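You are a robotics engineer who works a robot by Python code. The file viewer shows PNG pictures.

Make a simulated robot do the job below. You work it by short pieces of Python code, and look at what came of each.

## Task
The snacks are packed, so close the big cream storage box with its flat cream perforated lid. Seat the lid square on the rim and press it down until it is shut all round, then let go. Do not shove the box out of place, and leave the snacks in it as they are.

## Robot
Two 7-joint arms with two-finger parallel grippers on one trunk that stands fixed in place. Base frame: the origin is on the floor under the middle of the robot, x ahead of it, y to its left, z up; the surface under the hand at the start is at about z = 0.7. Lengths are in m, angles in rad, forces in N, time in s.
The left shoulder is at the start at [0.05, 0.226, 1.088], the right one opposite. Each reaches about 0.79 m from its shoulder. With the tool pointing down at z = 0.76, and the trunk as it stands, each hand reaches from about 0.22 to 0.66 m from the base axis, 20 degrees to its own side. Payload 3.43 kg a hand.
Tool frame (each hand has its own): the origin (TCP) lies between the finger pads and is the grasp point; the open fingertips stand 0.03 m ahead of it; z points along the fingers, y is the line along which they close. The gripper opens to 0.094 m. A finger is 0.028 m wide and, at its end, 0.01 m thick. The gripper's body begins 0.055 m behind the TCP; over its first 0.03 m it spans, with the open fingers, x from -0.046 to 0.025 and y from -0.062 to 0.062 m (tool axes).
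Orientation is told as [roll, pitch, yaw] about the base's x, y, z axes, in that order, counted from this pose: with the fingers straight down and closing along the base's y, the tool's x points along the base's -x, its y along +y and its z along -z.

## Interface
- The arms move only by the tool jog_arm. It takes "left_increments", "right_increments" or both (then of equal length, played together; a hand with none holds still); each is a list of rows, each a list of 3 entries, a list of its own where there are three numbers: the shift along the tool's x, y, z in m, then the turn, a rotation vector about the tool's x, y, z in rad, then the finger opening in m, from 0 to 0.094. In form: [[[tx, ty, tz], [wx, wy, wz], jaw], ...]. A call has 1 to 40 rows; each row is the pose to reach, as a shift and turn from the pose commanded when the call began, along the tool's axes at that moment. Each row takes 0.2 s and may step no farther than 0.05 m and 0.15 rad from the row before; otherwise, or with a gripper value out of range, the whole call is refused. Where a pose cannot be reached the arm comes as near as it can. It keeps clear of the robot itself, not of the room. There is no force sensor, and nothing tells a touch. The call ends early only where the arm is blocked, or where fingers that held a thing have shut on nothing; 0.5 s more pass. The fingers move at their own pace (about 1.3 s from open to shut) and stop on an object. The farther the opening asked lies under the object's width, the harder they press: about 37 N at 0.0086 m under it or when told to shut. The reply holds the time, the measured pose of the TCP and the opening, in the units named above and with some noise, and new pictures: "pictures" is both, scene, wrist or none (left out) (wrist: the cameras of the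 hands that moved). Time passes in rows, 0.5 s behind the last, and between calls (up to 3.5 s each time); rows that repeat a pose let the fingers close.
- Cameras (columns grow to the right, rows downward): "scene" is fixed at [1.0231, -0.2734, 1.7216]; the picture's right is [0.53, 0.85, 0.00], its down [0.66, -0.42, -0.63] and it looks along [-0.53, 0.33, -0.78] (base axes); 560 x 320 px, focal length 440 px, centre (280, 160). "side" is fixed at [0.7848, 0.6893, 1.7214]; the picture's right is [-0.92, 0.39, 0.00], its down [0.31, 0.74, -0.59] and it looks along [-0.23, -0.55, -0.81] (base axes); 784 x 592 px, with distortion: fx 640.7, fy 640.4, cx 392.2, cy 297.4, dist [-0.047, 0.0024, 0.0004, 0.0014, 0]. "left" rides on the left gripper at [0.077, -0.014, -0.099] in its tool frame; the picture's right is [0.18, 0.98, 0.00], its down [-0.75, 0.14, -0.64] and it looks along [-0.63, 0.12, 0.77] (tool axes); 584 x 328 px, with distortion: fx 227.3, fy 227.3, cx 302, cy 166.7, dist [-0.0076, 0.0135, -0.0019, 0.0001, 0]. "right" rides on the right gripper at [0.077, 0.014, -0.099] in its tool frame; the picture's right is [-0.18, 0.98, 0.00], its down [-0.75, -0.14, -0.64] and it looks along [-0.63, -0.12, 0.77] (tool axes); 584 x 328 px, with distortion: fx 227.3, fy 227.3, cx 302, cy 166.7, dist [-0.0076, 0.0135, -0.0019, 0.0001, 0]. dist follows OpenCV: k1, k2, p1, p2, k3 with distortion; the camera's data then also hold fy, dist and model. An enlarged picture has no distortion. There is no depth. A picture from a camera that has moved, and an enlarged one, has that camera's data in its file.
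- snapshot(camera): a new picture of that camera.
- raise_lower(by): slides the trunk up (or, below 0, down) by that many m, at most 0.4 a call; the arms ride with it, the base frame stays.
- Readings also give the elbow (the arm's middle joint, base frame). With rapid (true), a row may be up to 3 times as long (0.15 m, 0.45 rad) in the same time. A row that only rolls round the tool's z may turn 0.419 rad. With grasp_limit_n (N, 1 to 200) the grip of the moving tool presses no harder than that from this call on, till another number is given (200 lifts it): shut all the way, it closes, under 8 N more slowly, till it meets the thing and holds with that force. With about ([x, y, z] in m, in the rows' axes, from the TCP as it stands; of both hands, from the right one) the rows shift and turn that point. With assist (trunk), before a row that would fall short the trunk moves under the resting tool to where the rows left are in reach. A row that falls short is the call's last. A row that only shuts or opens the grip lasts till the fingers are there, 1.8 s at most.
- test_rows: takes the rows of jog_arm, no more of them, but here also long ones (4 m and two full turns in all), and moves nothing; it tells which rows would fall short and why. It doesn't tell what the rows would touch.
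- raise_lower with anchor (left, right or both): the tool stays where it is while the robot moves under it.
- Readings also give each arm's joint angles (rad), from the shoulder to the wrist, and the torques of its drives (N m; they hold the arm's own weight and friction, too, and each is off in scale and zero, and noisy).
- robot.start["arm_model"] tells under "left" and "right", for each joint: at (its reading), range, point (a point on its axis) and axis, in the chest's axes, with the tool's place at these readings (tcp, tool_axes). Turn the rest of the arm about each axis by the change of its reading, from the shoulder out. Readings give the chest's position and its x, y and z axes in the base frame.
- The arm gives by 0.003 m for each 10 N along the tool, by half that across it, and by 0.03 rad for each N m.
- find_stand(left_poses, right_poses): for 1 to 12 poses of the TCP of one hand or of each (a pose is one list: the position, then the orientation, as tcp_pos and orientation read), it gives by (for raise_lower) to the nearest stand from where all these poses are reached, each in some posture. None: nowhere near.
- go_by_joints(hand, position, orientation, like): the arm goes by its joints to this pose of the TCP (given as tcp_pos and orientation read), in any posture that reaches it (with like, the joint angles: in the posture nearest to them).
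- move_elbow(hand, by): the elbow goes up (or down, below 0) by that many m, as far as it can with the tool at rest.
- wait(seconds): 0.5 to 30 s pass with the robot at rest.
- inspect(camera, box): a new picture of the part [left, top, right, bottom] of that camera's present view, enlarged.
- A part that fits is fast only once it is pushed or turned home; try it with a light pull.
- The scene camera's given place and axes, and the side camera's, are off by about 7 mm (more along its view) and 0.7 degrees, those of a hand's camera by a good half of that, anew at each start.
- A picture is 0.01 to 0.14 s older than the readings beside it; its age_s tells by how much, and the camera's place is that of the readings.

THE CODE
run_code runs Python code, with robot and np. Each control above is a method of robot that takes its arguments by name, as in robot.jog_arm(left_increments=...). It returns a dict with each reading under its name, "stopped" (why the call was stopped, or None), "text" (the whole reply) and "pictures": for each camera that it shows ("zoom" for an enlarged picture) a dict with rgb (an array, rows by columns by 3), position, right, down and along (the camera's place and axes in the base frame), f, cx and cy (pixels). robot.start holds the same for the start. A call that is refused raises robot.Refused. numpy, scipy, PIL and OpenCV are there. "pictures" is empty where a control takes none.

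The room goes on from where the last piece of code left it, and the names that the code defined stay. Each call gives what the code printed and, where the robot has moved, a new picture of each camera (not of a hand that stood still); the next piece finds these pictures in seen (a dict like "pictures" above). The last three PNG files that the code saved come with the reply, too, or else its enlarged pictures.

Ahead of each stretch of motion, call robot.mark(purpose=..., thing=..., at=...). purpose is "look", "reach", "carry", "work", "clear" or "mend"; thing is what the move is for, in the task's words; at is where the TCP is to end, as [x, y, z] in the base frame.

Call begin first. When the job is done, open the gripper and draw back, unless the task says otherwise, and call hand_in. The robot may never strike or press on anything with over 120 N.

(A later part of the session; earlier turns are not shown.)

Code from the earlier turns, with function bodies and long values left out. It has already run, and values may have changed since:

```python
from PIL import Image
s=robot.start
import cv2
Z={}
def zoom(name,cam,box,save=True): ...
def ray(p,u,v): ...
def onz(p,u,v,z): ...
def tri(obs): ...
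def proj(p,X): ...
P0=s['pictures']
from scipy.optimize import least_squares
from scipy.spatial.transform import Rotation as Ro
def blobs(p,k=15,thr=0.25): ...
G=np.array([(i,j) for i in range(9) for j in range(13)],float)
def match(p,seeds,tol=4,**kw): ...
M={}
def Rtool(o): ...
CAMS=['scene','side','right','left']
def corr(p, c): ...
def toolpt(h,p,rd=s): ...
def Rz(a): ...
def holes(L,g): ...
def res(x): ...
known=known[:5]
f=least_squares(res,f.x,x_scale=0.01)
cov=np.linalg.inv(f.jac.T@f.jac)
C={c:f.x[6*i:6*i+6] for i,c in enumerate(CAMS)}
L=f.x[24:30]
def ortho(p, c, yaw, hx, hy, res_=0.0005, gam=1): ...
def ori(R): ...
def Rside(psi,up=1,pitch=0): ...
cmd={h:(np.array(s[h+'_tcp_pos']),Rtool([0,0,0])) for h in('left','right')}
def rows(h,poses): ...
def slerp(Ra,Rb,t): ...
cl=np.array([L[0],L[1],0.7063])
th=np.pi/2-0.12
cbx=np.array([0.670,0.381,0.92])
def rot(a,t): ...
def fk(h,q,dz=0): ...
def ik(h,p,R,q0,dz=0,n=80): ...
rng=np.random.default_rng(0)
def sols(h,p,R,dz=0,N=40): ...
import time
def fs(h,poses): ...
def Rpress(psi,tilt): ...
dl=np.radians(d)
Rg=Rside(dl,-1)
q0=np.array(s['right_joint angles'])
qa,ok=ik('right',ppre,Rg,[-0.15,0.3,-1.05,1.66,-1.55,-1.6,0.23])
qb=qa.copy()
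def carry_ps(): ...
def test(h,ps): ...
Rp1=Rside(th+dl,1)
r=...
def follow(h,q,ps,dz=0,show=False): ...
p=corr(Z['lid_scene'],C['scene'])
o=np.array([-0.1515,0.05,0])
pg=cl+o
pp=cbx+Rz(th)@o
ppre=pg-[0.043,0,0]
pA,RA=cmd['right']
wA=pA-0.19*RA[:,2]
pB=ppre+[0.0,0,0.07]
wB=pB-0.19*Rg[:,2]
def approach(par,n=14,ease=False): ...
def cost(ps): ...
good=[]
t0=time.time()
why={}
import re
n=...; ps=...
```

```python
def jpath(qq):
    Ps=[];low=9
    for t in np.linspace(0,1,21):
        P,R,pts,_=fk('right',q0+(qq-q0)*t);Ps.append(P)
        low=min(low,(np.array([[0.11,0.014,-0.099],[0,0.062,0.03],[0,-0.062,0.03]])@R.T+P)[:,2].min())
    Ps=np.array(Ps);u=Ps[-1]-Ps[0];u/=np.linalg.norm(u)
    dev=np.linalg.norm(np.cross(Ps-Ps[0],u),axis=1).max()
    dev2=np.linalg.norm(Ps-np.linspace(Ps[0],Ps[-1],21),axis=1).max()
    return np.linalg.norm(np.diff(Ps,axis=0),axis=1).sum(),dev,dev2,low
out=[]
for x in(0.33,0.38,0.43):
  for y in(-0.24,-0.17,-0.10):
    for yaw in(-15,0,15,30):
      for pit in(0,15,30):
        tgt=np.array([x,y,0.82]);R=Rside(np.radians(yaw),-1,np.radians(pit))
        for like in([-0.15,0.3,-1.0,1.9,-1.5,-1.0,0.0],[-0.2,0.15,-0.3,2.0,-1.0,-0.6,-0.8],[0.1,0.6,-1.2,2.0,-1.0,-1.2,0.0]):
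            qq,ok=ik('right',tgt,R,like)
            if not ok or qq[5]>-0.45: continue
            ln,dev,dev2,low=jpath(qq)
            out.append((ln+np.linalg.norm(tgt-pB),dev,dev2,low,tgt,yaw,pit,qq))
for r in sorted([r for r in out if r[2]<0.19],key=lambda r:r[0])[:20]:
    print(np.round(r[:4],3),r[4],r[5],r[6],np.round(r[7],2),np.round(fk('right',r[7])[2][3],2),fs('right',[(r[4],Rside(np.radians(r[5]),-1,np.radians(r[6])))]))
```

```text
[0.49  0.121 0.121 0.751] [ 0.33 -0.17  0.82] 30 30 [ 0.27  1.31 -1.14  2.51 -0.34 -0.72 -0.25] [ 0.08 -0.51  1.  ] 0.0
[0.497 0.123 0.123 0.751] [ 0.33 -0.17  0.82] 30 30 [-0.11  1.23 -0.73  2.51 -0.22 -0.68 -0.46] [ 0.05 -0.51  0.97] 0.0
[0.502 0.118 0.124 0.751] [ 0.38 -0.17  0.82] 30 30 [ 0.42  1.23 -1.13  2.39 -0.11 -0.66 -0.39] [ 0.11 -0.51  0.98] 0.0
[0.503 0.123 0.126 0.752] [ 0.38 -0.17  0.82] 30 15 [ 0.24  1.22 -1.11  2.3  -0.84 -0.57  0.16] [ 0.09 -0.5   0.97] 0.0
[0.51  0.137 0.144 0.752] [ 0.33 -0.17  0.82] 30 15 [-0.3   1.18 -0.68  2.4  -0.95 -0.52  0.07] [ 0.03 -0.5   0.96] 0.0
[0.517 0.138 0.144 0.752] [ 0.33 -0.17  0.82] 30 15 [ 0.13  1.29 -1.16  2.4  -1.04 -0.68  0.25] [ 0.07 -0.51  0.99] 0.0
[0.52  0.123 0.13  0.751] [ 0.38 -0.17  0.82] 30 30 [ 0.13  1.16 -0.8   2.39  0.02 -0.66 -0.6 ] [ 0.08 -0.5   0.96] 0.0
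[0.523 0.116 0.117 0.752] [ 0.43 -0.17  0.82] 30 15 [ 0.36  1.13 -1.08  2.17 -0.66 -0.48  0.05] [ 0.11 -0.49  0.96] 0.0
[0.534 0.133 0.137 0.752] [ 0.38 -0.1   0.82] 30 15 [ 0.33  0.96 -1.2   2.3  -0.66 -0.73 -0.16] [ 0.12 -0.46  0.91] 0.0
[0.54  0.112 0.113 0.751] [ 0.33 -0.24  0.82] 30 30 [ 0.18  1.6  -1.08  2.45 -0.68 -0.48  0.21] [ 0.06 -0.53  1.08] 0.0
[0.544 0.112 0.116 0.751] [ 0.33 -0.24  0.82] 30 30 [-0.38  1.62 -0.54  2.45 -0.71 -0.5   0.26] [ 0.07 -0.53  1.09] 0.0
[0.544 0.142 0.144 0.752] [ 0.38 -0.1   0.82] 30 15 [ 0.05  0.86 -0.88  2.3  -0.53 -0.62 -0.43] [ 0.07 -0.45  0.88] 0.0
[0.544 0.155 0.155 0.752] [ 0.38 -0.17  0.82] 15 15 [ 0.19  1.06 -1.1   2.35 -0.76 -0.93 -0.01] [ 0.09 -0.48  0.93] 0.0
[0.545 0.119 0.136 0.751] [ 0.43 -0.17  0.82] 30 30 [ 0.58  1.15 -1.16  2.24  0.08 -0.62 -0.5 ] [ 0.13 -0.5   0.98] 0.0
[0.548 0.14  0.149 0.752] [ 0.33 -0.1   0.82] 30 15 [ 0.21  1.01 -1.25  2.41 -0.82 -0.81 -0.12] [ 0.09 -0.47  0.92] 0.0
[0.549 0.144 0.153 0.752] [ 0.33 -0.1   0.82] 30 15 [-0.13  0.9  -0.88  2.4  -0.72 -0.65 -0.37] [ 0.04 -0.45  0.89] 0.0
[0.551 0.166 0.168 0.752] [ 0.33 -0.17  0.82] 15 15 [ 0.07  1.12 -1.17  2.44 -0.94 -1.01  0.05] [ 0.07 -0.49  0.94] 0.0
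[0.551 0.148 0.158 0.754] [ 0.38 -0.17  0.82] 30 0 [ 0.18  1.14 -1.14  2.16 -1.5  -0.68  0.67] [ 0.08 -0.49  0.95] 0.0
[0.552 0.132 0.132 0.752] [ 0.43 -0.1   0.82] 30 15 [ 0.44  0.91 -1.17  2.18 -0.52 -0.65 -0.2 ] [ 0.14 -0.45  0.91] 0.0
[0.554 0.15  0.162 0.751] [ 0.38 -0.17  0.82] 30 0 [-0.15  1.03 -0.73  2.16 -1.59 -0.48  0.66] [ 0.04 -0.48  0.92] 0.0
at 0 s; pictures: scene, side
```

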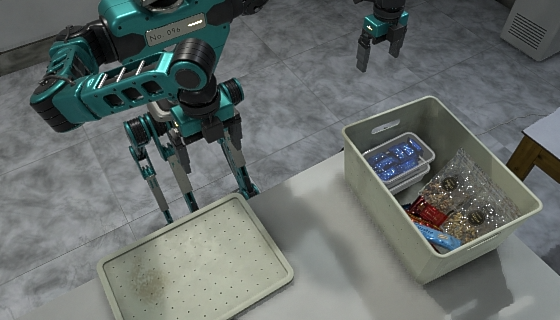

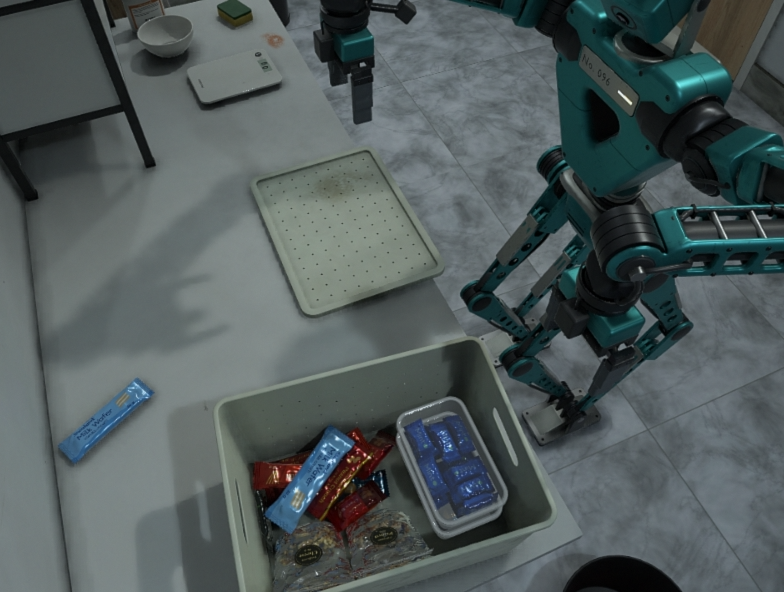

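```python
tgt=np.array([0.36,-0.17,0.825]);R=Rside(np.radians(12),-1,np.radians(12))
qq,ok=ik('right',tgt,R,[0.1,1.02,-1.1,2.35,-0.85,-1.0,0.0]);print(qq,ok,jpath(qq))
def fl(a): return [float(x) for x in a]
robot.mark(purpose='reach',thing='flat cream perforated lid',at=fl(pg))
r=robot.go_by_joints(hand='right',position=fl(tgt),orientation=fl(ori(R)),like=fl(qq))
print(r['text']);cmd['right']=(tgt,R);last=r
print(test('right',[(pB,Rg,0.06),(ppre,Rg,0.05)]+carry_ps())['text'])
```

```text
[ 0.0849  1.0389 -1.093   2.3834 -0.9112 -1.0103  0.0244] True (np.float64(0.4887288138073222), np.float64(0.1677734680208338), np.float64(0.16823029494894706), np.float64(0.7581178484918316))
clock: 4.3
left_tcp_pos: [0.4021, 0.4007, 1.0493]
left_orientation: [0.0, 0.001, -0.001]
left_opening: 0.0938
left_joint angles: [-0.346, 2.08, 0.473, 1.717, 2.054, -1.574, 0.354]
left_joint torques: [8.97, 8.91, 5.42, -2.24, 0.03, 0.03, 0.09]
left_elbow: [0.1209, 0.4861, 1.2289]
right_tcp_pos: [0.3602, -0.1696, 0.8263]
right_orientation: [-1.365, 0.001, 1.779]
right_opening: 0.0941
right_joint angles: [0.096, 1.042, -1.107, 2.384, -0.916, -1.019, 0.03]
right_joint torques: [3.4, 5.46, 3.21, 3.76, -0.95, -0.12, -0.13]
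right_elbow: [0.0721, -0.4768, 0.9233]
trunk travel left (down, up): [-0.116, 0.151]
chest position: [-0.0012, -0.0, 1.0879]
chest axes: [[1.0, 0.0, 0.0], [0.0, 1.0, 0.0], [0.0, 0.0, 1.0]]
every row is in reach
at 4 s; pictures: scene, right, side
```

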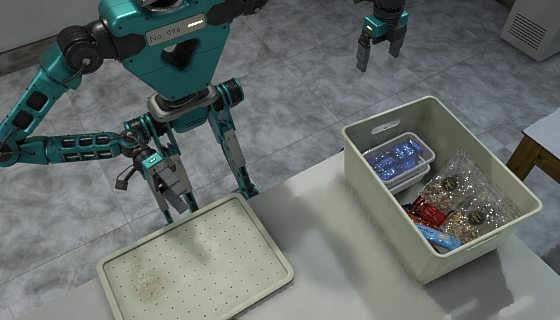

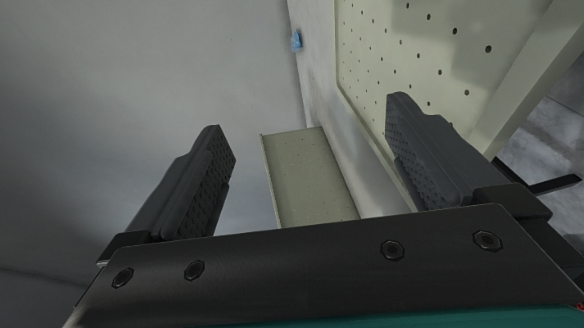

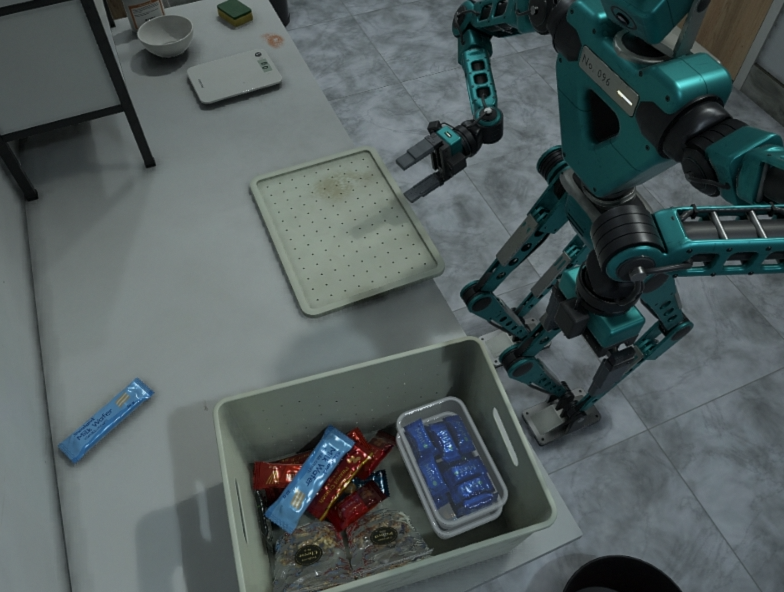

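```python
def match_pred(p,Q,tol=6,**kw):
    B=blobs(p,**kw);h,w=p['rgb'].shape[:2]
    for it in range(4):
        D=np.linalg.norm(Q[:,None]-B[None],axis=2); j=D.argmin(1); ok=(D.min(1)<(tol if it<2 else 1.2))&(D.argmin(0)[j]==np.arange(len(Q)))
        if it==0: print('pred offset',np.median(B[j[ok]]-Q[ok],axis=0))
        H=cv2.findHomography(G[ok],B[j[ok]],cv2.RANSAC,1.5)[0]
        Q=cv2.perspectiveTransform(G[None],H)[0]
    print(ok.sum(),np.sqrt(((Q[ok]-B[j[ok]])**2).mean()))
    return G[ok],B[j[ok]]
p=zoom('lid_right2','right',[310,0,584,154])
M['lid_right2']=match_pred(p,proj(corr(p,C['right']),holes(L,G)),k=25)
OBS=[(c,'lid_'+c,0.3) for c in CAMS]+[('right','lid_right2',0.6)]
def res(x):
    C={c:x[6*i:6*i+6] for i,c in enumerate(CAMS)};L=x[24:30];r=[]
    for c in CAMS:
        k=1 if c in('scene','side') else .55
        r+=list(C[c]/(k*np.array([.005,.005,.012,.008,.008,.008])))
    e=x[30:36];r+=list(e/np.array([.0005]*3+[.002]*3))
    for c,n,sg in OBS:
        g,uv=M[n]
        r+=list(((proj(corr(Z[n],C[c]+(e if n=='lid_right2' else 0)),holes(L,g))-uv)/sg).ravel())
    for c,n,X,uv,sg in known: r+=list((proj(corr(Z[n],C[c]),X)[0]-uv)/sg)
    return np.array(r)
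f=least_squares(res,np.r_[f.x[:30],np.zeros(6)],x_scale=0.01)
cov=np.linalg.inv(f.jac.T@f.jac)
print(f.x[:24].reshape(4,6));print(f.x[24:],np.sqrt(np.diag(cov))[24:30]);print(f.cost)
C={c:f.x[6*i:6*i+6] for i,c in enumerate(CAMS)};L=f.x[24:30]
zoom('box_right2','right',[220,115,400,230])
```

```text
pred offset [-2.3585  4.6926]
Traceback (most recent call last):
  File "code21", line 12, in <module>
    M['lid_right2']=match_pred(p,proj(corr(p,C['right']),holes(L,G)),k=25)
                    ~~~~~~~~~~^^^^^^^^^^^^^^^^^^^^^^^^^^^^^^^^^^^^^^^^^^^^
  File "code21", line 8, in match_pred
    Q=cv2.perspectiveTransform(G[None],H)[0]
      ~~~~~~~~~~~~~~~~~~~~~~~~^^^^^^^^^^^
cv2.error: OpenCV(4.12.0) /io/opencv/modules/core/src/matmul.dispatch.cpp:550: error: (-215:Assertion failed) scn + 1 == m.cols in function 'perspectiveTransform'
at 4 s; pictures: lid_right2.png
```

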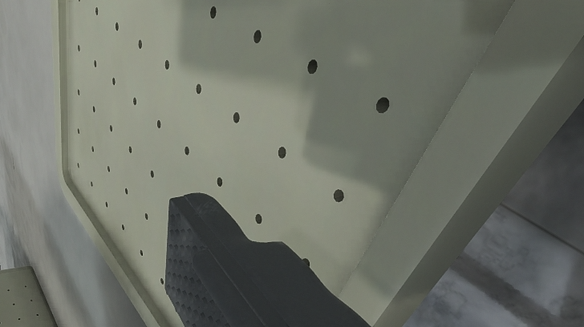

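```python
Q=proj(corr(p,C['right']),holes(L,G))
im=p['rgb'].copy()
for u,v in Q:
    if abs(u)<2000 and abs(v)<2000: cv2.circle(im,(int(u),int(v)),2,(255,0,0),-1)
Image.fromarray(im).save('ov.png')
print({k:v for k,v in p.items() if k!='rgb'})
Rt=Rtool(last['right_orientation']);print(Rt.T@(p['position']-np.array(last['right_tcp_pos'])),Rt.T@p['along'])
Rt=Rtool(s['right_orientation']);pp_=Z['lid_right'];print(Rt.T@(pp_['position']-np.array(s['right_tcp_pos'])),Rt.T@pp_['along'])
for n in('lid_right','f_right'): print(Z[n]['position'],Z[n]['along'],Z[n]['right'])
for n in('lid_left','f_left','box_left'): print(Z[n]['position'],Z[n]['along'],Z[n]['right'])
```

```text
{'position': array([ 0.2775, -0.2652,  0.8316]), 'right': array([-0.2347,  0.136 , -0.9625]), 'down': array([-0.7423,  0.6143,  0.2678]), 'along': array([ 0.6277,  0.7773, -0.0432]), 'f': 482.3, 'cx': -10.1, 'cy': 352.2, 'age_s': 0.018}
[ 0.0764  0.0155 -0.0996] [-0.6308 -0.1167  0.7672]
[ 0.0779  0.0147 -0.0998] [-0.6305 -0.1173  0.7672]
[ 0.4321 -0.093   1.2188] [ 0.6309 -0.1184 -0.7667] [ 0.1843  0.9828 -0.    ]
[ 0.4321 -0.093   1.2188] [ 0.6309 -0.1184 -0.7667] [ 0.1843  0.9828 -0.    ]
[0.3231 0.3861 1.1477] [ 0.6306  0.1188 -0.767 ] [-0.1852  0.9827 -0.    ]
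[0.3231 0.3861 1.1477] [ 0.6306  0.1188 -0.767 ] [-0.1852  0.9827 -0.    ]
[0.3231 0.3861 1.1477] [ 0.6306  0.1188 -0.767 ] [-0.1852  0.9827 -0.    ]
at 4 s; pictures: ov.png
```

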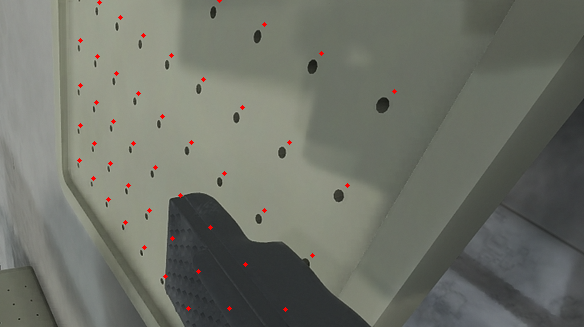

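```python
seeds=[]
for q,uv in(((394,91),(382,105)),((264,210),(258,219)),((120,17),(117,26)),((128,185),(126,191))):
    i=np.linalg.norm(Q-q,axis=1).argmin();seeds.append((tuple(G[i]),uv))
print(seeds)
M['lid_right2']=match(p,seeds,k=25,tol=3)
f=least_squares(res,np.r_[f.x[:30],np.zeros(6)],x_scale=0.01) if False else f
OBS=[(c,'lid_'+c,0.3) for c in CAMS]+[('right','lid_right2',0.6)]
def res(x):
    C={c:x[6*i:6*i+6] for i,c in enumerate(CAMS)};L=x[24:30];r=[]
    for c in CAMS:
        k=1 if c in('scene','side') else .55
        r+=list(C[c]/(k*np.array([.005,.005,.012,.008,.008,.008])))
    e=x[30:36];r+=list(e/np.array([.0007]*3+[.002]*3))
    for c,n,sg in OBS:
        g,uv=M[n]
        r+=list(((proj(corr(Z[n],C[c]+(e if n=='lid_right2' else 0)),holes(L,g))-uv)/sg).ravel())
    for c,n,X,uv,sg in known: r+=list((proj(corr(Z[n],C[c]),X)[0]-uv)/sg)
    return np.array(r)
f=least_squares(res,np.r_[f.x[:30],np.zeros(6)],x_scale=0.01)
cov=np.linalg.inv(f.jac.T@f.jac)
print(f.x[:24].reshape(4,6));print(f.x[24:],np.sqrt(np.diag(cov))[24:30]);print(f.cost,f.fun[-26:])
C={c:f.x[6*i:6*i+6] for i,c in enumerate(CAMS)};L=f.x[24:30]
zoom('box_right2','right',[220,115,400,230])
```

```text
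[((np.float64(0.0), np.float64(7.0)), (382, 105)), ((np.float64(1.0), np.float64(9.0)), (258, 219)), ((np.float64(6.0), np.float64(8.0)), (117, 26)), ((np.float64(5.0), np.float64(11.0)), (126, 191))]
37 0.20060115501773776
[[-0.0011 -0.0107 -0.0066 -0.007  -0.0054  0.0003]
 [ 0.0027  0.0031  0.0044 -0.0039  0.0066  0.006 ]
 [-0.0017 -0.0006  0.015   0.0045  0.0042  0.0071]
 [-0.0013  0.0028  0.0019 -0.0006 -0.0015 -0.005 ]]
[ 0.5099 -0.2092  0.7047 -0.0016  0.0289  0.0284  0.     -0.0008 -0.0009
  0.0022 -0.0009 -0.0002] [0.0005 0.0005 0.0006 0.0012 0.     0.    ]
45.87361996686563 [-0.2972 -0.7544 -0.4903 -1.0337  0.3677 -0.976  -0.2347 -0.5864 -0.1359
 -0.4853  0.5578  0.0457  0.8777  0.1674 -1.5883 -0.2683 -1.6206  0.9668
  0.481  -0.4371  0.8238  0.086  -0.1043 -0.0021 -0.6556  0.0762]
at 4 s; pictures: box_right2.png
```

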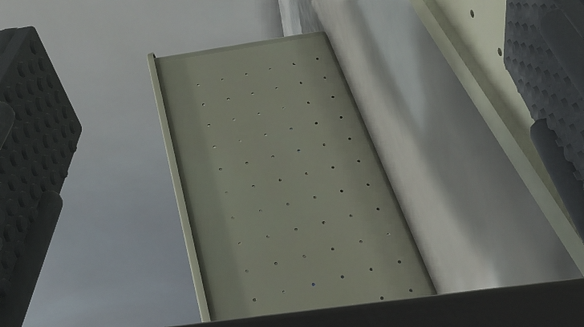

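```python
def sm(t): return t*t*(3-2*t)
def bez(P,t):
    P=[np.array(p,float) for p in P]
    while len(P)>1: P=[a+(b-a)*t for a,b in zip(P,P[1:])]
    return P[0]
def go(pictures=None,**kw):
    global last
    a={};
    for h in('left','right'):
        if h in kw: a[h+'_increments']=rows(h,kw[h])
    ex={k:v for k,v in kw.items() if k not in('left','right')}
    t=robot.test_rows(**a)['text']
    if not t.startswith('every'): print('NOT RUN:',t);return None
    r=robot.jog_arm(**a,**ex);last=r
    for h in('left','right'):
        if h in kw:
            cmd[h]=kw[h][-1][:2]
            e=np.array(r[h+'_tcp_pos'])-cmd[h][0];er=Ro.from_matrix(Rtool(r[h+'_orientation'])@cmd[h][1].T).as_rotvec()
            print(h,r[h+'_tcp_pos'],'err',e,er,'open',r[h+'_opening'],'\n q',r[h+'_joint angles'],'tau',r[h+'_joint torques'],'elbow',r[h+'_elbow'])
    print('stopped',r['stopped'],'clock',r['clock'],'chest',r['chest position'])
    return r
cl=np.array([L[0],L[1],0.7075]);pg=cl+o;ppre=pg-[0.043,0,0]
pA,RA=cmd['right'];ps=[]
for t in np.linspace(0,1,13)[1:]:
    u=sm(t);ps.append((bez([pA,ppre+[0,0,0.10],ppre+[-0.002,0,0.06],ppre],u),slerp(RA,Rg,u),0.094+(0.05-0.094)*min(1,1.5*t)))
for P,R,j in ps:
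    c=np.array([[x,j/2+0.012,0.03] for x in(-.014,.014)])@R.T+P;print(np.round([c[:,0].max(),c[:,2].min()],3),end=' ')
go(right=ps)
```

```text
[0.378 0.763] [0.372 0.762] [0.364 0.76 ] [0.356 0.755] [0.35  0.747] [0.347 0.737] [0.346 0.724] [0.346 0.711] [0.347 0.696] [0.348 0.683] [0.348 0.674] [0.348 0.67 ] NOT RUN: right hand would fall short: row 6, 7, 8, 9, 10, 11, 12 (row 6: the arm would meet the robot's body; short by 0.015 m and 0.087 rad; another posture of the arm reaches the last pose; with assist the robot looks for a place from which the rows are in reach)
at 4 s; pictures: scene, side
```

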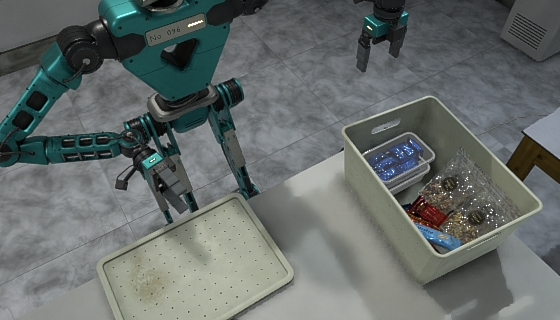

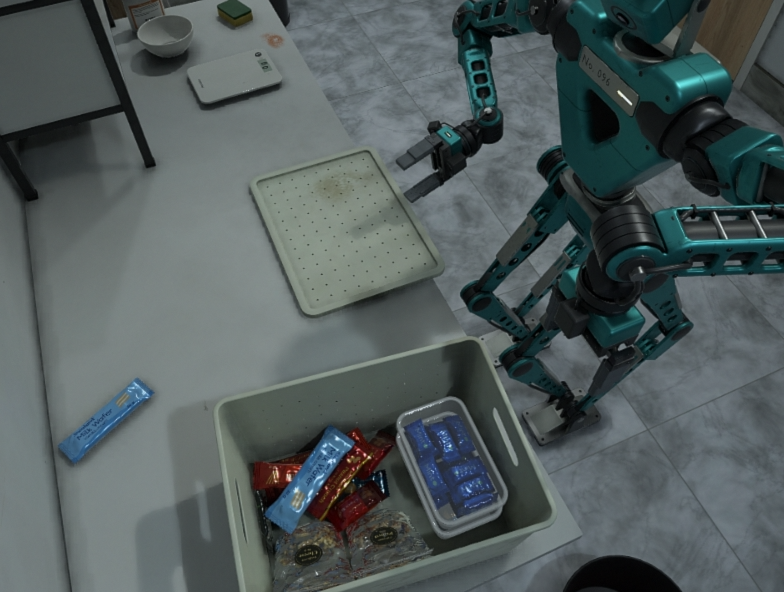

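```python
ppre=pg-[0.041,0,0]
def mk(k,c1,c2):
    ps=[]
    for t in np.linspace(0,1,15)[1:]:
        u=sm(t);ps.append((bez([pA,ppre+c1,ppre+c2,ppre],u),slerp(RA,Rg,sm(min(1,t*k))),0.094+(0.05-0.094)*min(1,1.5*t)))
    return ps
for k,c1,c2 in((1.3,[0.035,0,0.085],[-0.003,0,0.06]),(1.45,[0.04,0,0.085],[-0.003,0,0.065]),(1.6,[0.045,0,0.09],[-0.003,0,0.07])):
    ps=mk(k,c1,c2);tx=test('right',ps+carry_ps())['text'];print(tx)
    cs=[]
    for P,R,j in ps:
        c=np.array([[x,j/2+0.012,0.03] for x in(-.014,.014)])@R.T+P;cs.append([c[:,0].max(),c[:,2].min()])
    cs=np.array(cs);print(np.round(cs,3).tolist())
    if tx.startswith('every') and (cs[cs[:,1]<0.72,0]<0.354).all():
        go(right=ps);break
```

```text
every row is in reach
[[0.38, 0.762], [0.379, 0.761], [0.378, 0.757], [0.375, 0.753], [0.373, 0.747], [0.37, 0.74], [0.365, 0.732], [0.36, 0.723], [0.356, 0.714], [0.353, 0.702], [0.351, 0.69], [0.35, 0.68], [0.35, 0.673], [0.35, 0.67]]
every row is in reach
[[0.38, 0.762], [0.38, 0.761], [0.379, 0.758], [0.378, 0.753], [0.377, 0.748], [0.373, 0.742], [0.368, 0.735], [0.362, 0.726], [0.357, 0.716], [0.353, 0.704], [0.351, 0.692], [0.35, 0.681], [0.35, 0.673], [0.35, 0.67]]
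every row is in reach
[[0.38, 0.762], [0.381, 0.762], [0.381, 0.759], [0.382, 0.756], [0.38, 0.752], [0.376, 0.746], [0.371, 0.739], [0.364, 0.73], [0.358, 0.72], [0.354, 0.707], [0.351, 0.693], [0.35, 0.682], [0.35, 0.674], [0.35, 0.67]]
at 4 s; pictures: scene, side
```

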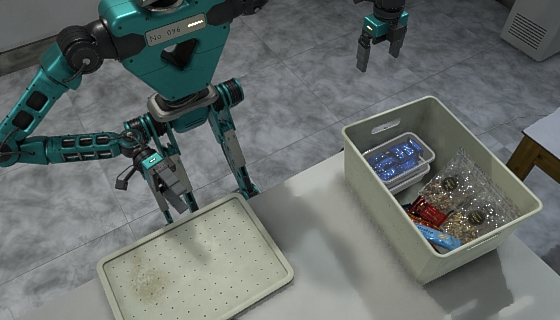

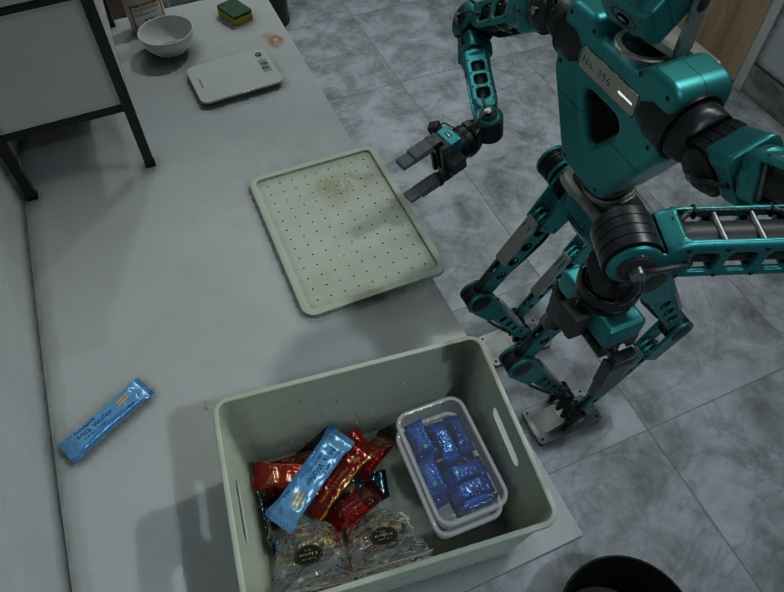

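```python
for k,c1,c2 in((1.4,[0.028,0,0.095],[-0.012,0,0.075]),(1.45,[0.033,0,0.095],[-0.012,0,0.075]),(1.6,[0.035,0,0.095],[-0.009,0,0.08])):
    ps=mk(k,c1,c2);tx=test('right',ps+carry_ps())['text'];print(tx)
    cs=[]
    for P,R,j in ps:
        c=np.array([[x,j/2+0.012,0.03] for x in(-.014,.014)])@R.T+P;cs.append([c[:,0].max(),c[:,2].min()])
    cs=np.array(cs);print(np.round(cs,3).tolist())
    if tx.startswith('every') and (cs[cs[:,1]<0.72,0]<0.353).all():
        go(right=ps);break
zoom('pre_right','right',[170,20,450,230])
```

```text
every row is in reach
[[0.38, 0.762], [0.378, 0.762], [0.376, 0.761], [0.373, 0.758], [0.369, 0.754], [0.365, 0.749], [0.36, 0.742], [0.355, 0.733], [0.351, 0.723], [0.349, 0.709], [0.348, 0.695], [0.349, 0.682], [0.35, 0.674], [0.35, 0.67]]
right [0.3168, -0.159, 0.7083] err [-0.0006  0.0002  0.0008] [-0.0028 -0.0009  0.0028] open 0.0518 
 q [0.199, 0.442, -1.491, 1.698, -1.215, -1.929, 0.309] tau [3.46, 0.7, 1.41, 3.13, -0.9, -0.2, -0.04] elbow [0.109, -0.3392, 0.8096]
stopped None clock 7.9 chest [-0.0012, -0.0, 1.0882]
at 8 s; pictures: scene, right, side, pre_right.png
```

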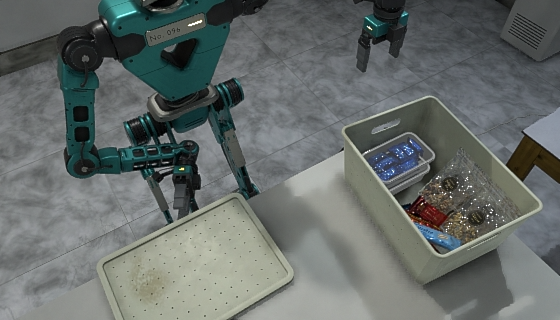

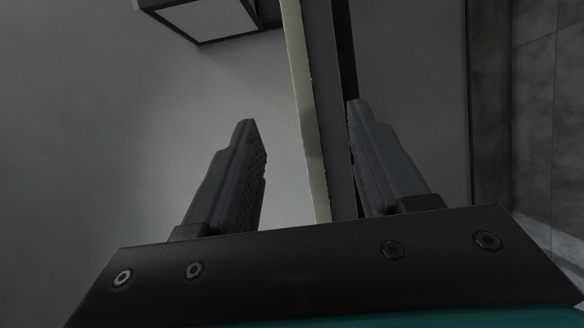

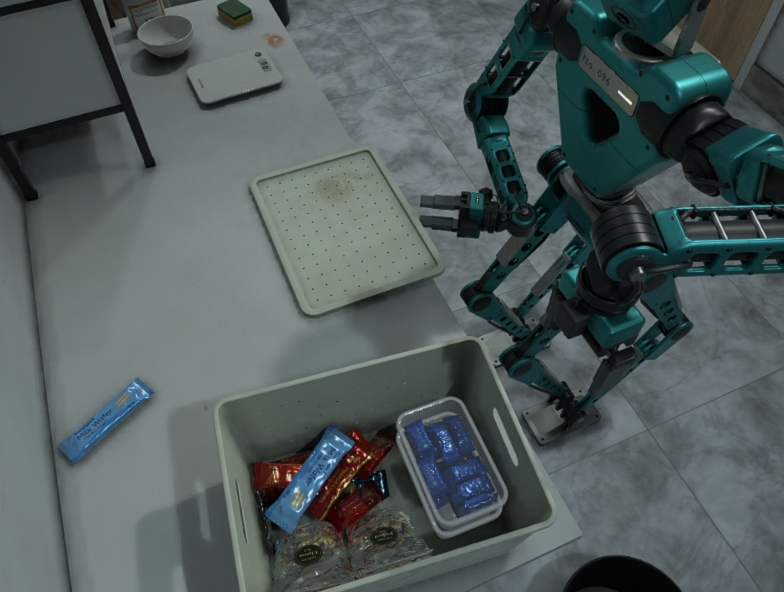

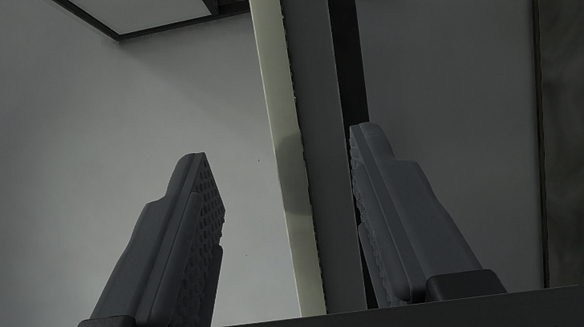

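```python
def onx(p,u,v,x):
    o_,d=ray(p,u,v); return o_+d*(x-o_[0])/d[0]
p=corr(Z['pre_right'],C['right'])
for uv in((248,0),(279,0),(298,315),(324,313)): print(onx(p,*uv,0.358))
for uv in((327,0),(367,308)): print(onx(p,*uv,0.395))
q=zoom('pre_right2','right',[265,100,365,156],False)
im=(255*(q['rgb']/255.)**0.6).astype(np.uint8)
Image.fromarray(cv2.resize(im,None,fx=2,fy=2,interpolation=cv2.INTER_CUBIC)).save('a.png')
zoom('pre_side','side',[380,170,510,290])
```

```text
[ 0.358  -0.2407  0.7113]
[ 0.358  -0.2383  0.6994]
[ 0.358  -0.1094  0.7122]
[ 0.358  -0.1089  0.7006]
[ 0.395  -0.2494  0.6776]
[ 0.395  -0.0926  0.6779]
at 8 s; pictures: a.png, pre_side.png
```

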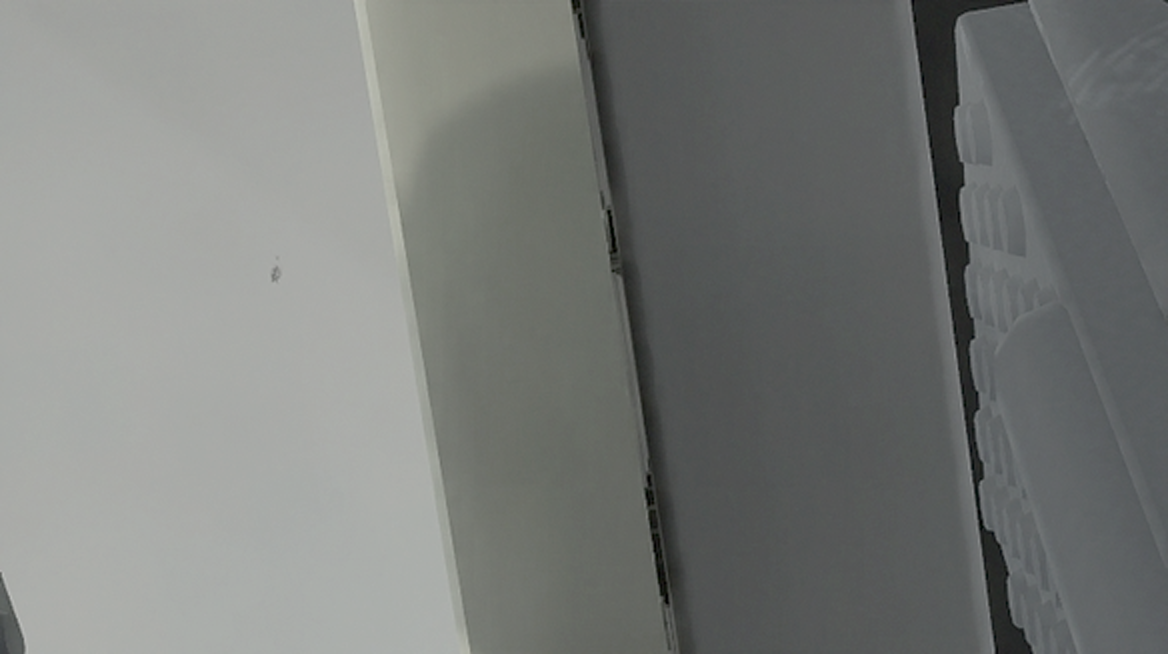

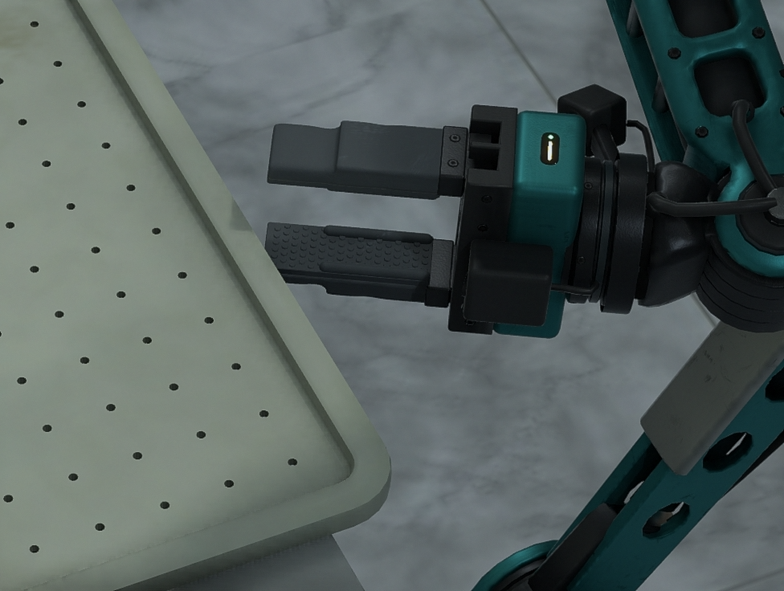

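```python
pg=np.array([0.3588,pg[1],0.7058]);pA=cmd['right'][0]
ps=[(pA+(pg-pA)*sm(t),Rg,0.05-0.018*t) for t in np.linspace(0,1,6)[1:]]+[(pg,Rg,0.0)]
go(right=ps)
zoom('g_right','right',[170,20,450,230]);zoom('g_side','side',[230,130,510,330])
p=Z['g_side'];Mg=match_pred(p,proj(corr(p,C['side']),holes(L,G)))
```

```text
right [0.3593, -0.1588, 0.7073] err [0.0005 0.0004 0.0015] [-0.0026 -0.0045 -0.0002] open 0.0158 
 q [0.152, 0.393, -1.295, 1.625, -1.26, -1.754, 0.281] tau [3.6, 0.61, 1.69, 2.87, -0.81, -0.28, -0.03] elbow [0.099, -0.3245, 0.8038]
stopped None clock 10.0 chest [-0.0012, -0.0, 1.0882]
pred offset [ 0.1136 -0.0461]
117 0.05285094489924742
at 10 s; pictures: scene, right, side, g_right.png, g_side.png
```

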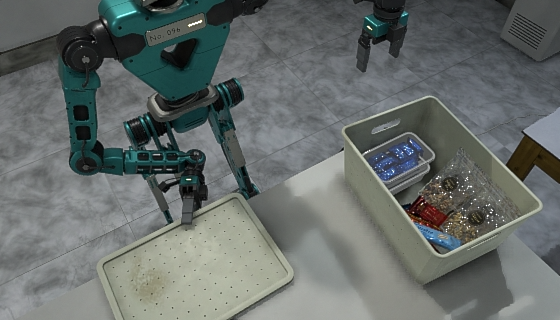

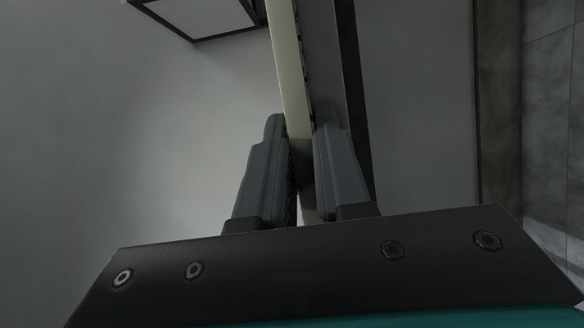

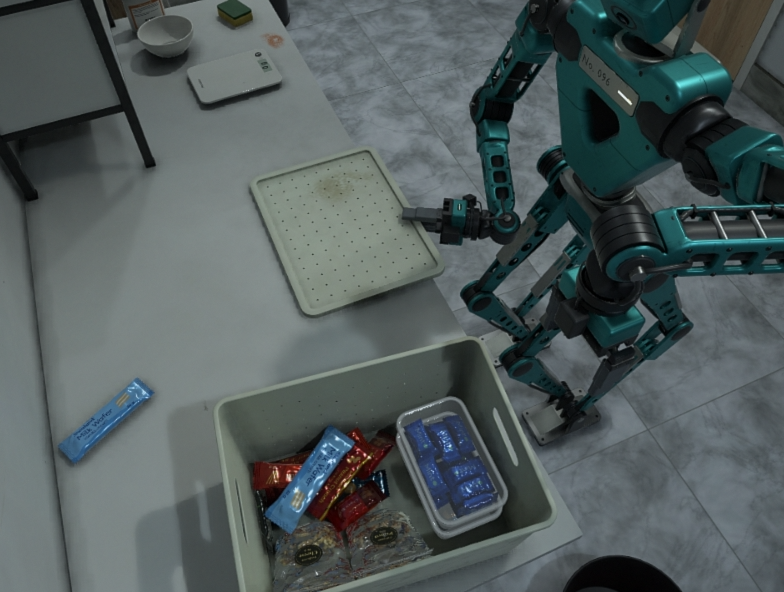

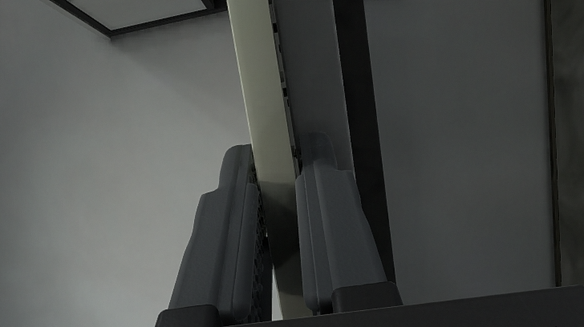

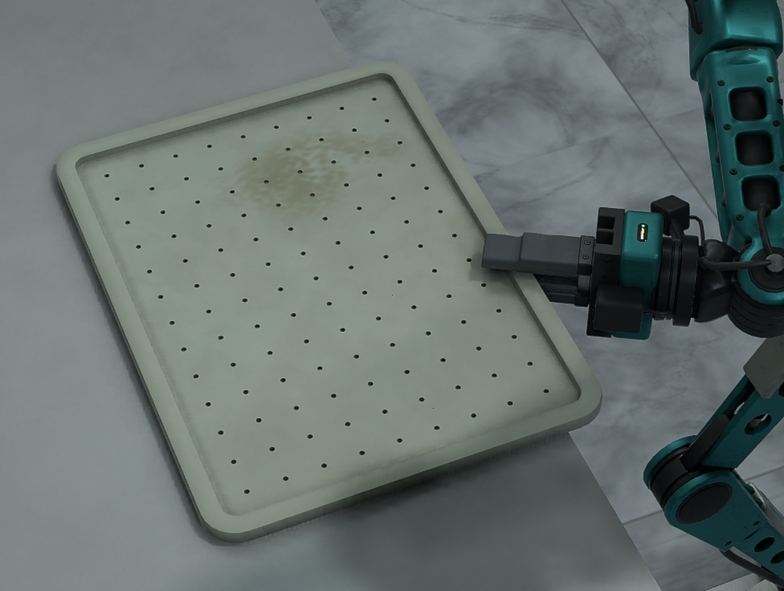

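```python
import matplotlib
```

```text
Traceback (most recent call last):
  File "code29", line 2, in <module>
    import matplotlib
ModuleNotFoundError: No module named 'matplotlib'
at 10 s; pictures: none, as the robot has not moved
```

```python
cb=np.array([0.6695,0.3818,0.903]);yb=-0.12
def zoomat(name,cam,X,w,base=None):
    P=(base or P0)[cam];H,W=P['rgb'].shape[:2];u,v=proj(corr(P,C[cam]),X)[0];h=w*H/W
    l=min(max(0,u-w/2),W-w);t=min(max(0,v-h/2),H-h)
    return zoom(name,cam,[int(l),int(t),int(l+w),int(t+h)],False)
def corners(tag,cams=('side','scene'),z=0,base=None,lines=((0.2025,0.148),)):
    rowsI=[]
    for cam in cams:
        ims=[]
        for sx,sy in((-1,-1),(-1,1),(1,-1),(1,1)):
            off=np.array([sx*0.185,sy*0.13,z]);X=cb+Rz(yb)@off
            p=zoomat(f'{tag}_{cam}_{sx}_{sy}',cam,X,130 if cam=='side' else 94,base)
            im=ortho(corr(p,C[cam]),X,yb,0.035,0.035,0.0002,0.8).copy()
            for a,b in lines:
                v=int(round((sx*a-off[0]+0.035)/0.0002));u=int(round((sy*b-off[1]+0.035)/0.0002))
                im[v,::4]=(255,0,0);im[::4,u]=(255,0,0)
            im[:,0]=255;im[0]=255;ims.append(im)
        rowsI.append(np.hstack(ims))
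    Image.fromarray(np.vstack(rowsI)).save(tag+'.png')
corners('rim')
print(robot.snapshot(camera='right')['text'])
```

```text
taken
at 10 s; pictures: rim.png
```

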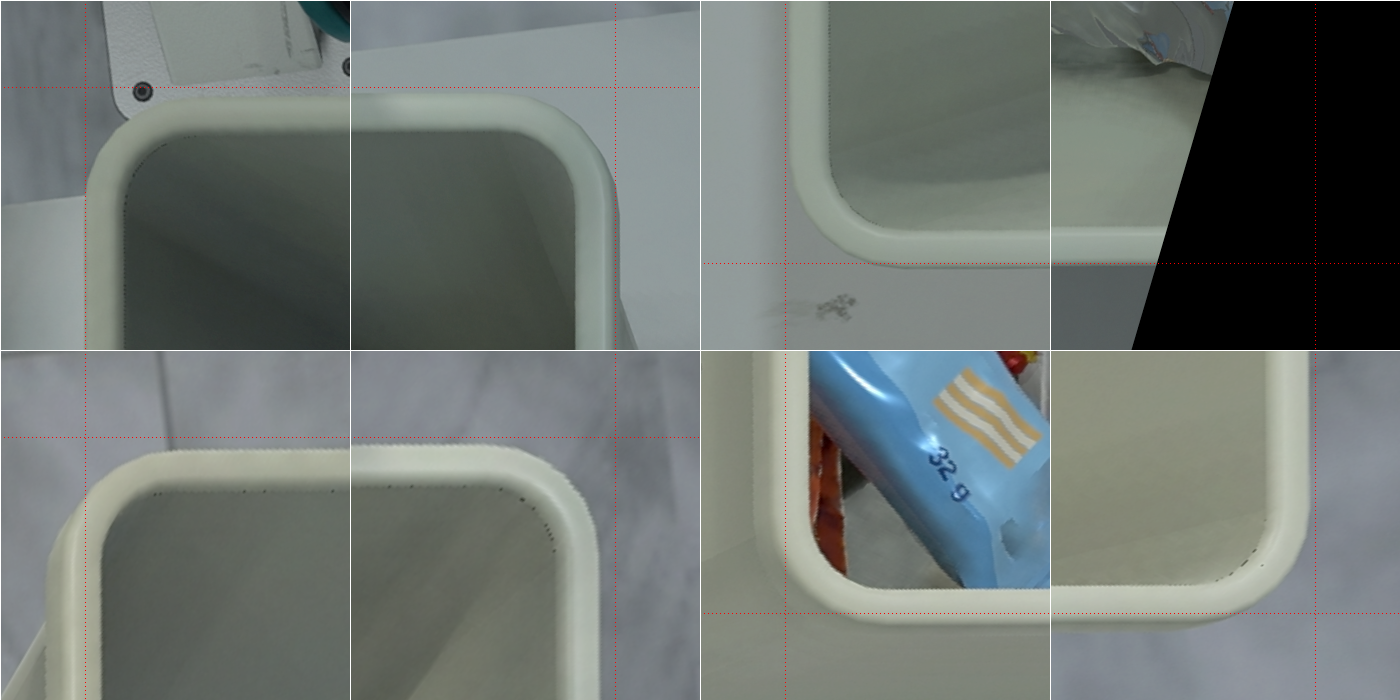

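```python
cb=np.array([0.6703,0.3810,0.902]);yb=-0.1168
ps_=corr(P0['side'],C['side'])
print('wall',onz(ps_,40,340,0.7),onz(ps_,70,580,0.7),'easel',onz(ps_,150,166,0.7),onz(ps_,32,198,0.7))
Tg=(np.array(last['right_tcp_pos']),Rtool(last['right_orientation']))
lid_in=(Tg[1].T@(L[:3]-Tg[0]),Tg[1].T@Rz(L[3]))
HG=np.c_[(G[:,0]-4)*L[4],(G[:,1]-6)*L[5],np.zeros(len(G))]
def hg(g): return np.c_[(g[:,0]-4)*L[4],(g[:,1]-6)*L[5],np.zeros(len(g))]
def lid_pred(rd):
    P=np.array(rd['right_tcp_pos']);R=Rtool(rd['right_orientation']);return P+R@lid_in[0],R@lid_in[1]
def lid_measure(c0,R0,tag,cams=('side','scene'),tol=9):
    obs=[]
    for cam in cams:
        base=P0[cam];H,W=base['rgb'].shape[:2]
        uv=proj(corr(base,C[cam]),np.array([[a*.165,b*.22,0] for a in(-1,1) for b in(-1,1)])@R0.T+c0)
        box=[int(max(0,uv[:,0].min())),int(max(0,uv[:,1].min())),int(min(W,uv[:,0].max())),int(min(H,uv[:,1].max()))]
        p=corr(zoom(tag+'_'+cam,cam,box,False),C[cam])
        try: obs.append((cam,p)+match_pred(p,proj(p,HG@R0.T+c0),tol=tol))
        except Exception as e: print(cam,'no match',e);Image.fromarray(p['rgb']).save(tag+'_'+cam+'.png')
    def rs(x,ob): return np.concatenate([(proj(p,hg(g)@(Ro.from_rotvec(x[3:]).as_matrix()@R0).T+c0+x[:3])-uv).ravel() for _,p,g,uv in ob])
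    for ob in [[o_] for o_ in obs]+[obs]:
        ff=least_squares(rs,np.zeros(6),args=(ob,),x_scale=0.01)
        c=c0+ff.x[:3];R=Ro.from_rotvec(ff.x[3:]).as_matrix()@R0
        print([o_[0] for o_ in ob],'d',ff.x,'rms %.2f'%np.sqrt((ff.fun**2).mean()),'| box frame',Rz(yb).T@(c-cb),Ro.from_matrix(Rz(yb).T@R@Rz(-np.pi/2)).as_rotvec())
    for cam,p,g,uv in obs:
        im=p['rgb'].copy()
        for u,v in proj(p,np.array([[a*.152,b*.2068,0.0085] for a in(-1,1) for b in(-1,1)])@R.T+c): cv2.circle(im,(int(u),int(v)),2,(255,0,0),-1)
        Image.fromarray(im).save(tag+'_'+cam+'.png')
    return c,R
th=np.pi/2+yb-L[3]
o=pg-np.array([L[0],L[1],pg[2]])
pp=np.array([cb[0],cb[1],0.922])+Rz(th)@o;Rp=Rz(th)@Rg
robot.mark(purpose='carry',thing='flat cream perforated lid',at=fl(pp))
p1=pg+[0.012,0.0,0.07]
go(right=[(bez([pg,pg+[0,0,0.04],p1],sm(t)),Rg,0.0) for t in np.linspace(0,1,7)[1:]])
c,R=lid_measure(*lid_pred(last),'lift')
```

```text
wall [ 1.1427 -0.1618  0.7   ] [1.1442 0.3034 0.7   ] easel [ 0.8576 -0.5617  0.7   ] [ 1.1257 -0.5658  0.7   ]
right [0.3725, -0.1593, 0.7757] err [ 0.0017 -0.0001 -0.0001] [ 0.0047 -0.0018 -0.0002] open 0.0157 
 q [0.138, 0.428, -1.196, 1.881, -1.281, -1.73, 0.045] tau [5.16, 1.49, 2.48, 4.6, -1.8, 0.1, -0.04] elbow [0.0956, -0.3353, 0.8081]
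stopped None clock 11.8 chest [-0.0011, -0.0001, 1.0881]
pred offset [1.3825 1.5014]
117 0.05224174235828208
pred offset [1.5047 3.0104]
108 0.10359131728816492
['side'] d [-0.0018  0.0016 -0.0136 -0.0064  0.1058  0.0053] rms 0.05 | box frame [-0.0793 -0.6024 -0.1433] [-0.088   0.0796 -1.4492]
['scene'] d [-0.0018  0.0012 -0.0131 -0.0058  0.1065  0.0053] rms 0.11 | box frame [-0.0793 -0.6028 -0.1428] [-0.0882  0.0805 -1.4491]
['side', 'scene'] d [-0.0019  0.0013 -0.0138 -0.0066  0.106   0.0054] rms 0.15 | box frame [-0.0794 -0.6027 -0.1435] [-0.0884  0.0795 -1.4491]
at 12 s; pictures: scene, right, side, lift_side.png, lift_scene.png
```

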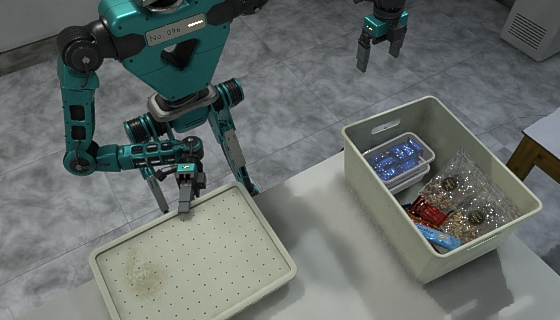

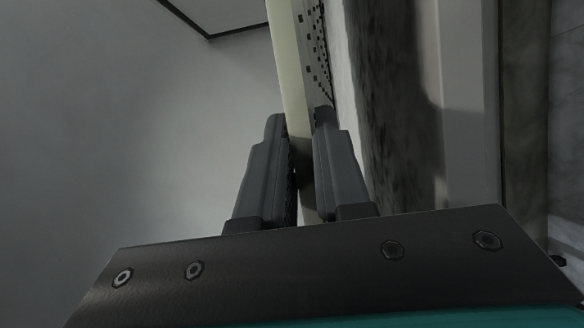

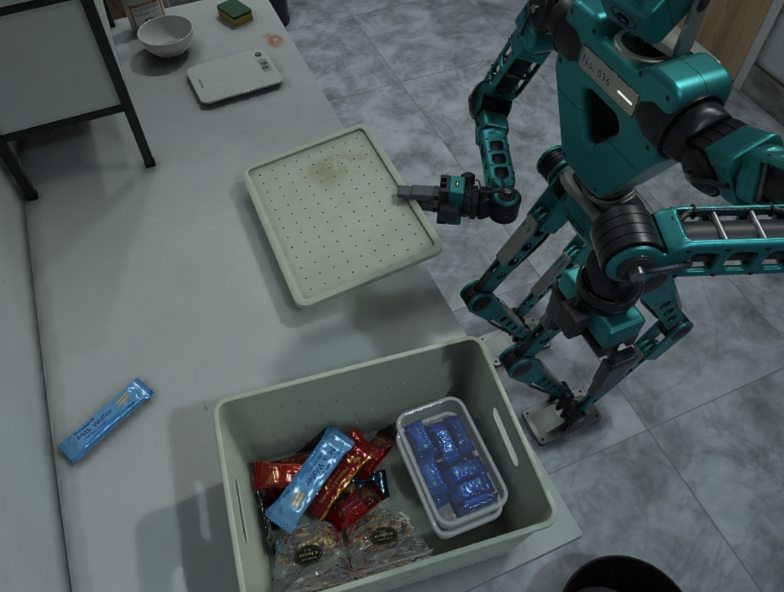

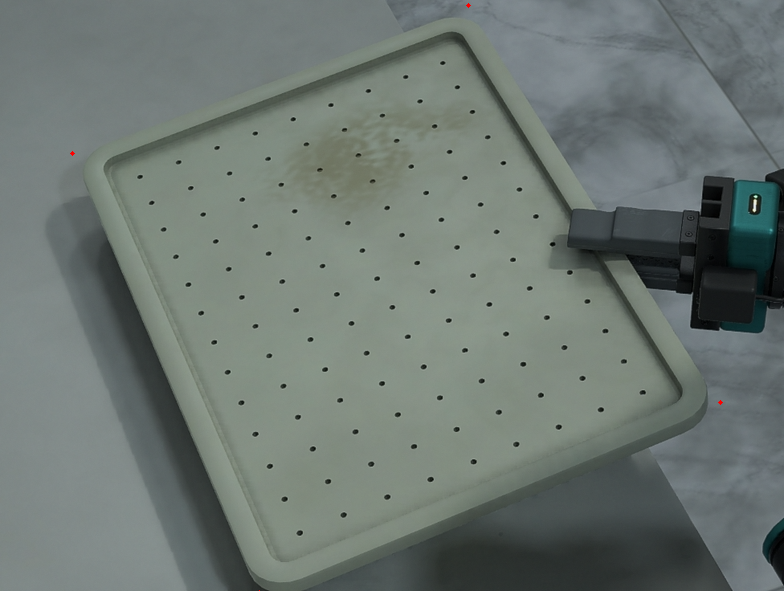

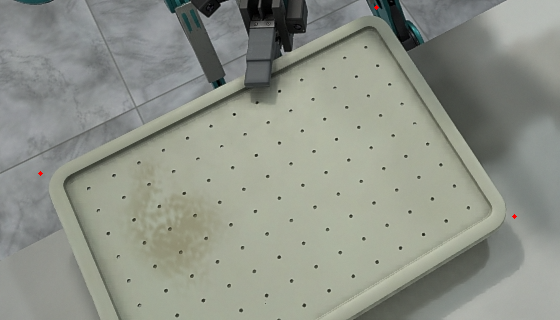

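```python
def show(name,cam,box,gam=0.6,k=2):
    q=zoom(name,cam,box,False)
    im=(255*(q['rgb']/255.)**gam).astype(np.uint8)
    Image.fromarray(cv2.resize(im,None,fx=k,fy=k,interpolation=cv2.INTER_CUBIC)).save(name+'.png');return q
show('h1','right',[210,85,400,192]);show('h2','right',[220,0,400,101])
c2,R2=lid_measure(c,R,'lift2',cams=('side',))
```

```text
pred offset [-0.0141  0.0835]
117 0.04862285693225837
['side'] d [ 0.0001  0.0002  0.0001  0.0003 -0.0003 -0.0001] rms 0.05 | box frame [-0.0794 -0.6025 -0.1434] [-0.088   0.0796 -1.4492]
['side'] d [ 0.0001  0.0002  0.0001  0.0003 -0.0003 -0.0001] rms 0.05 | box frame [-0.0794 -0.6025 -0.1434] [-0.088   0.0796 -1.4492]
at 12 s; pictures: h1.png, h2.png, lift2_side.png
```

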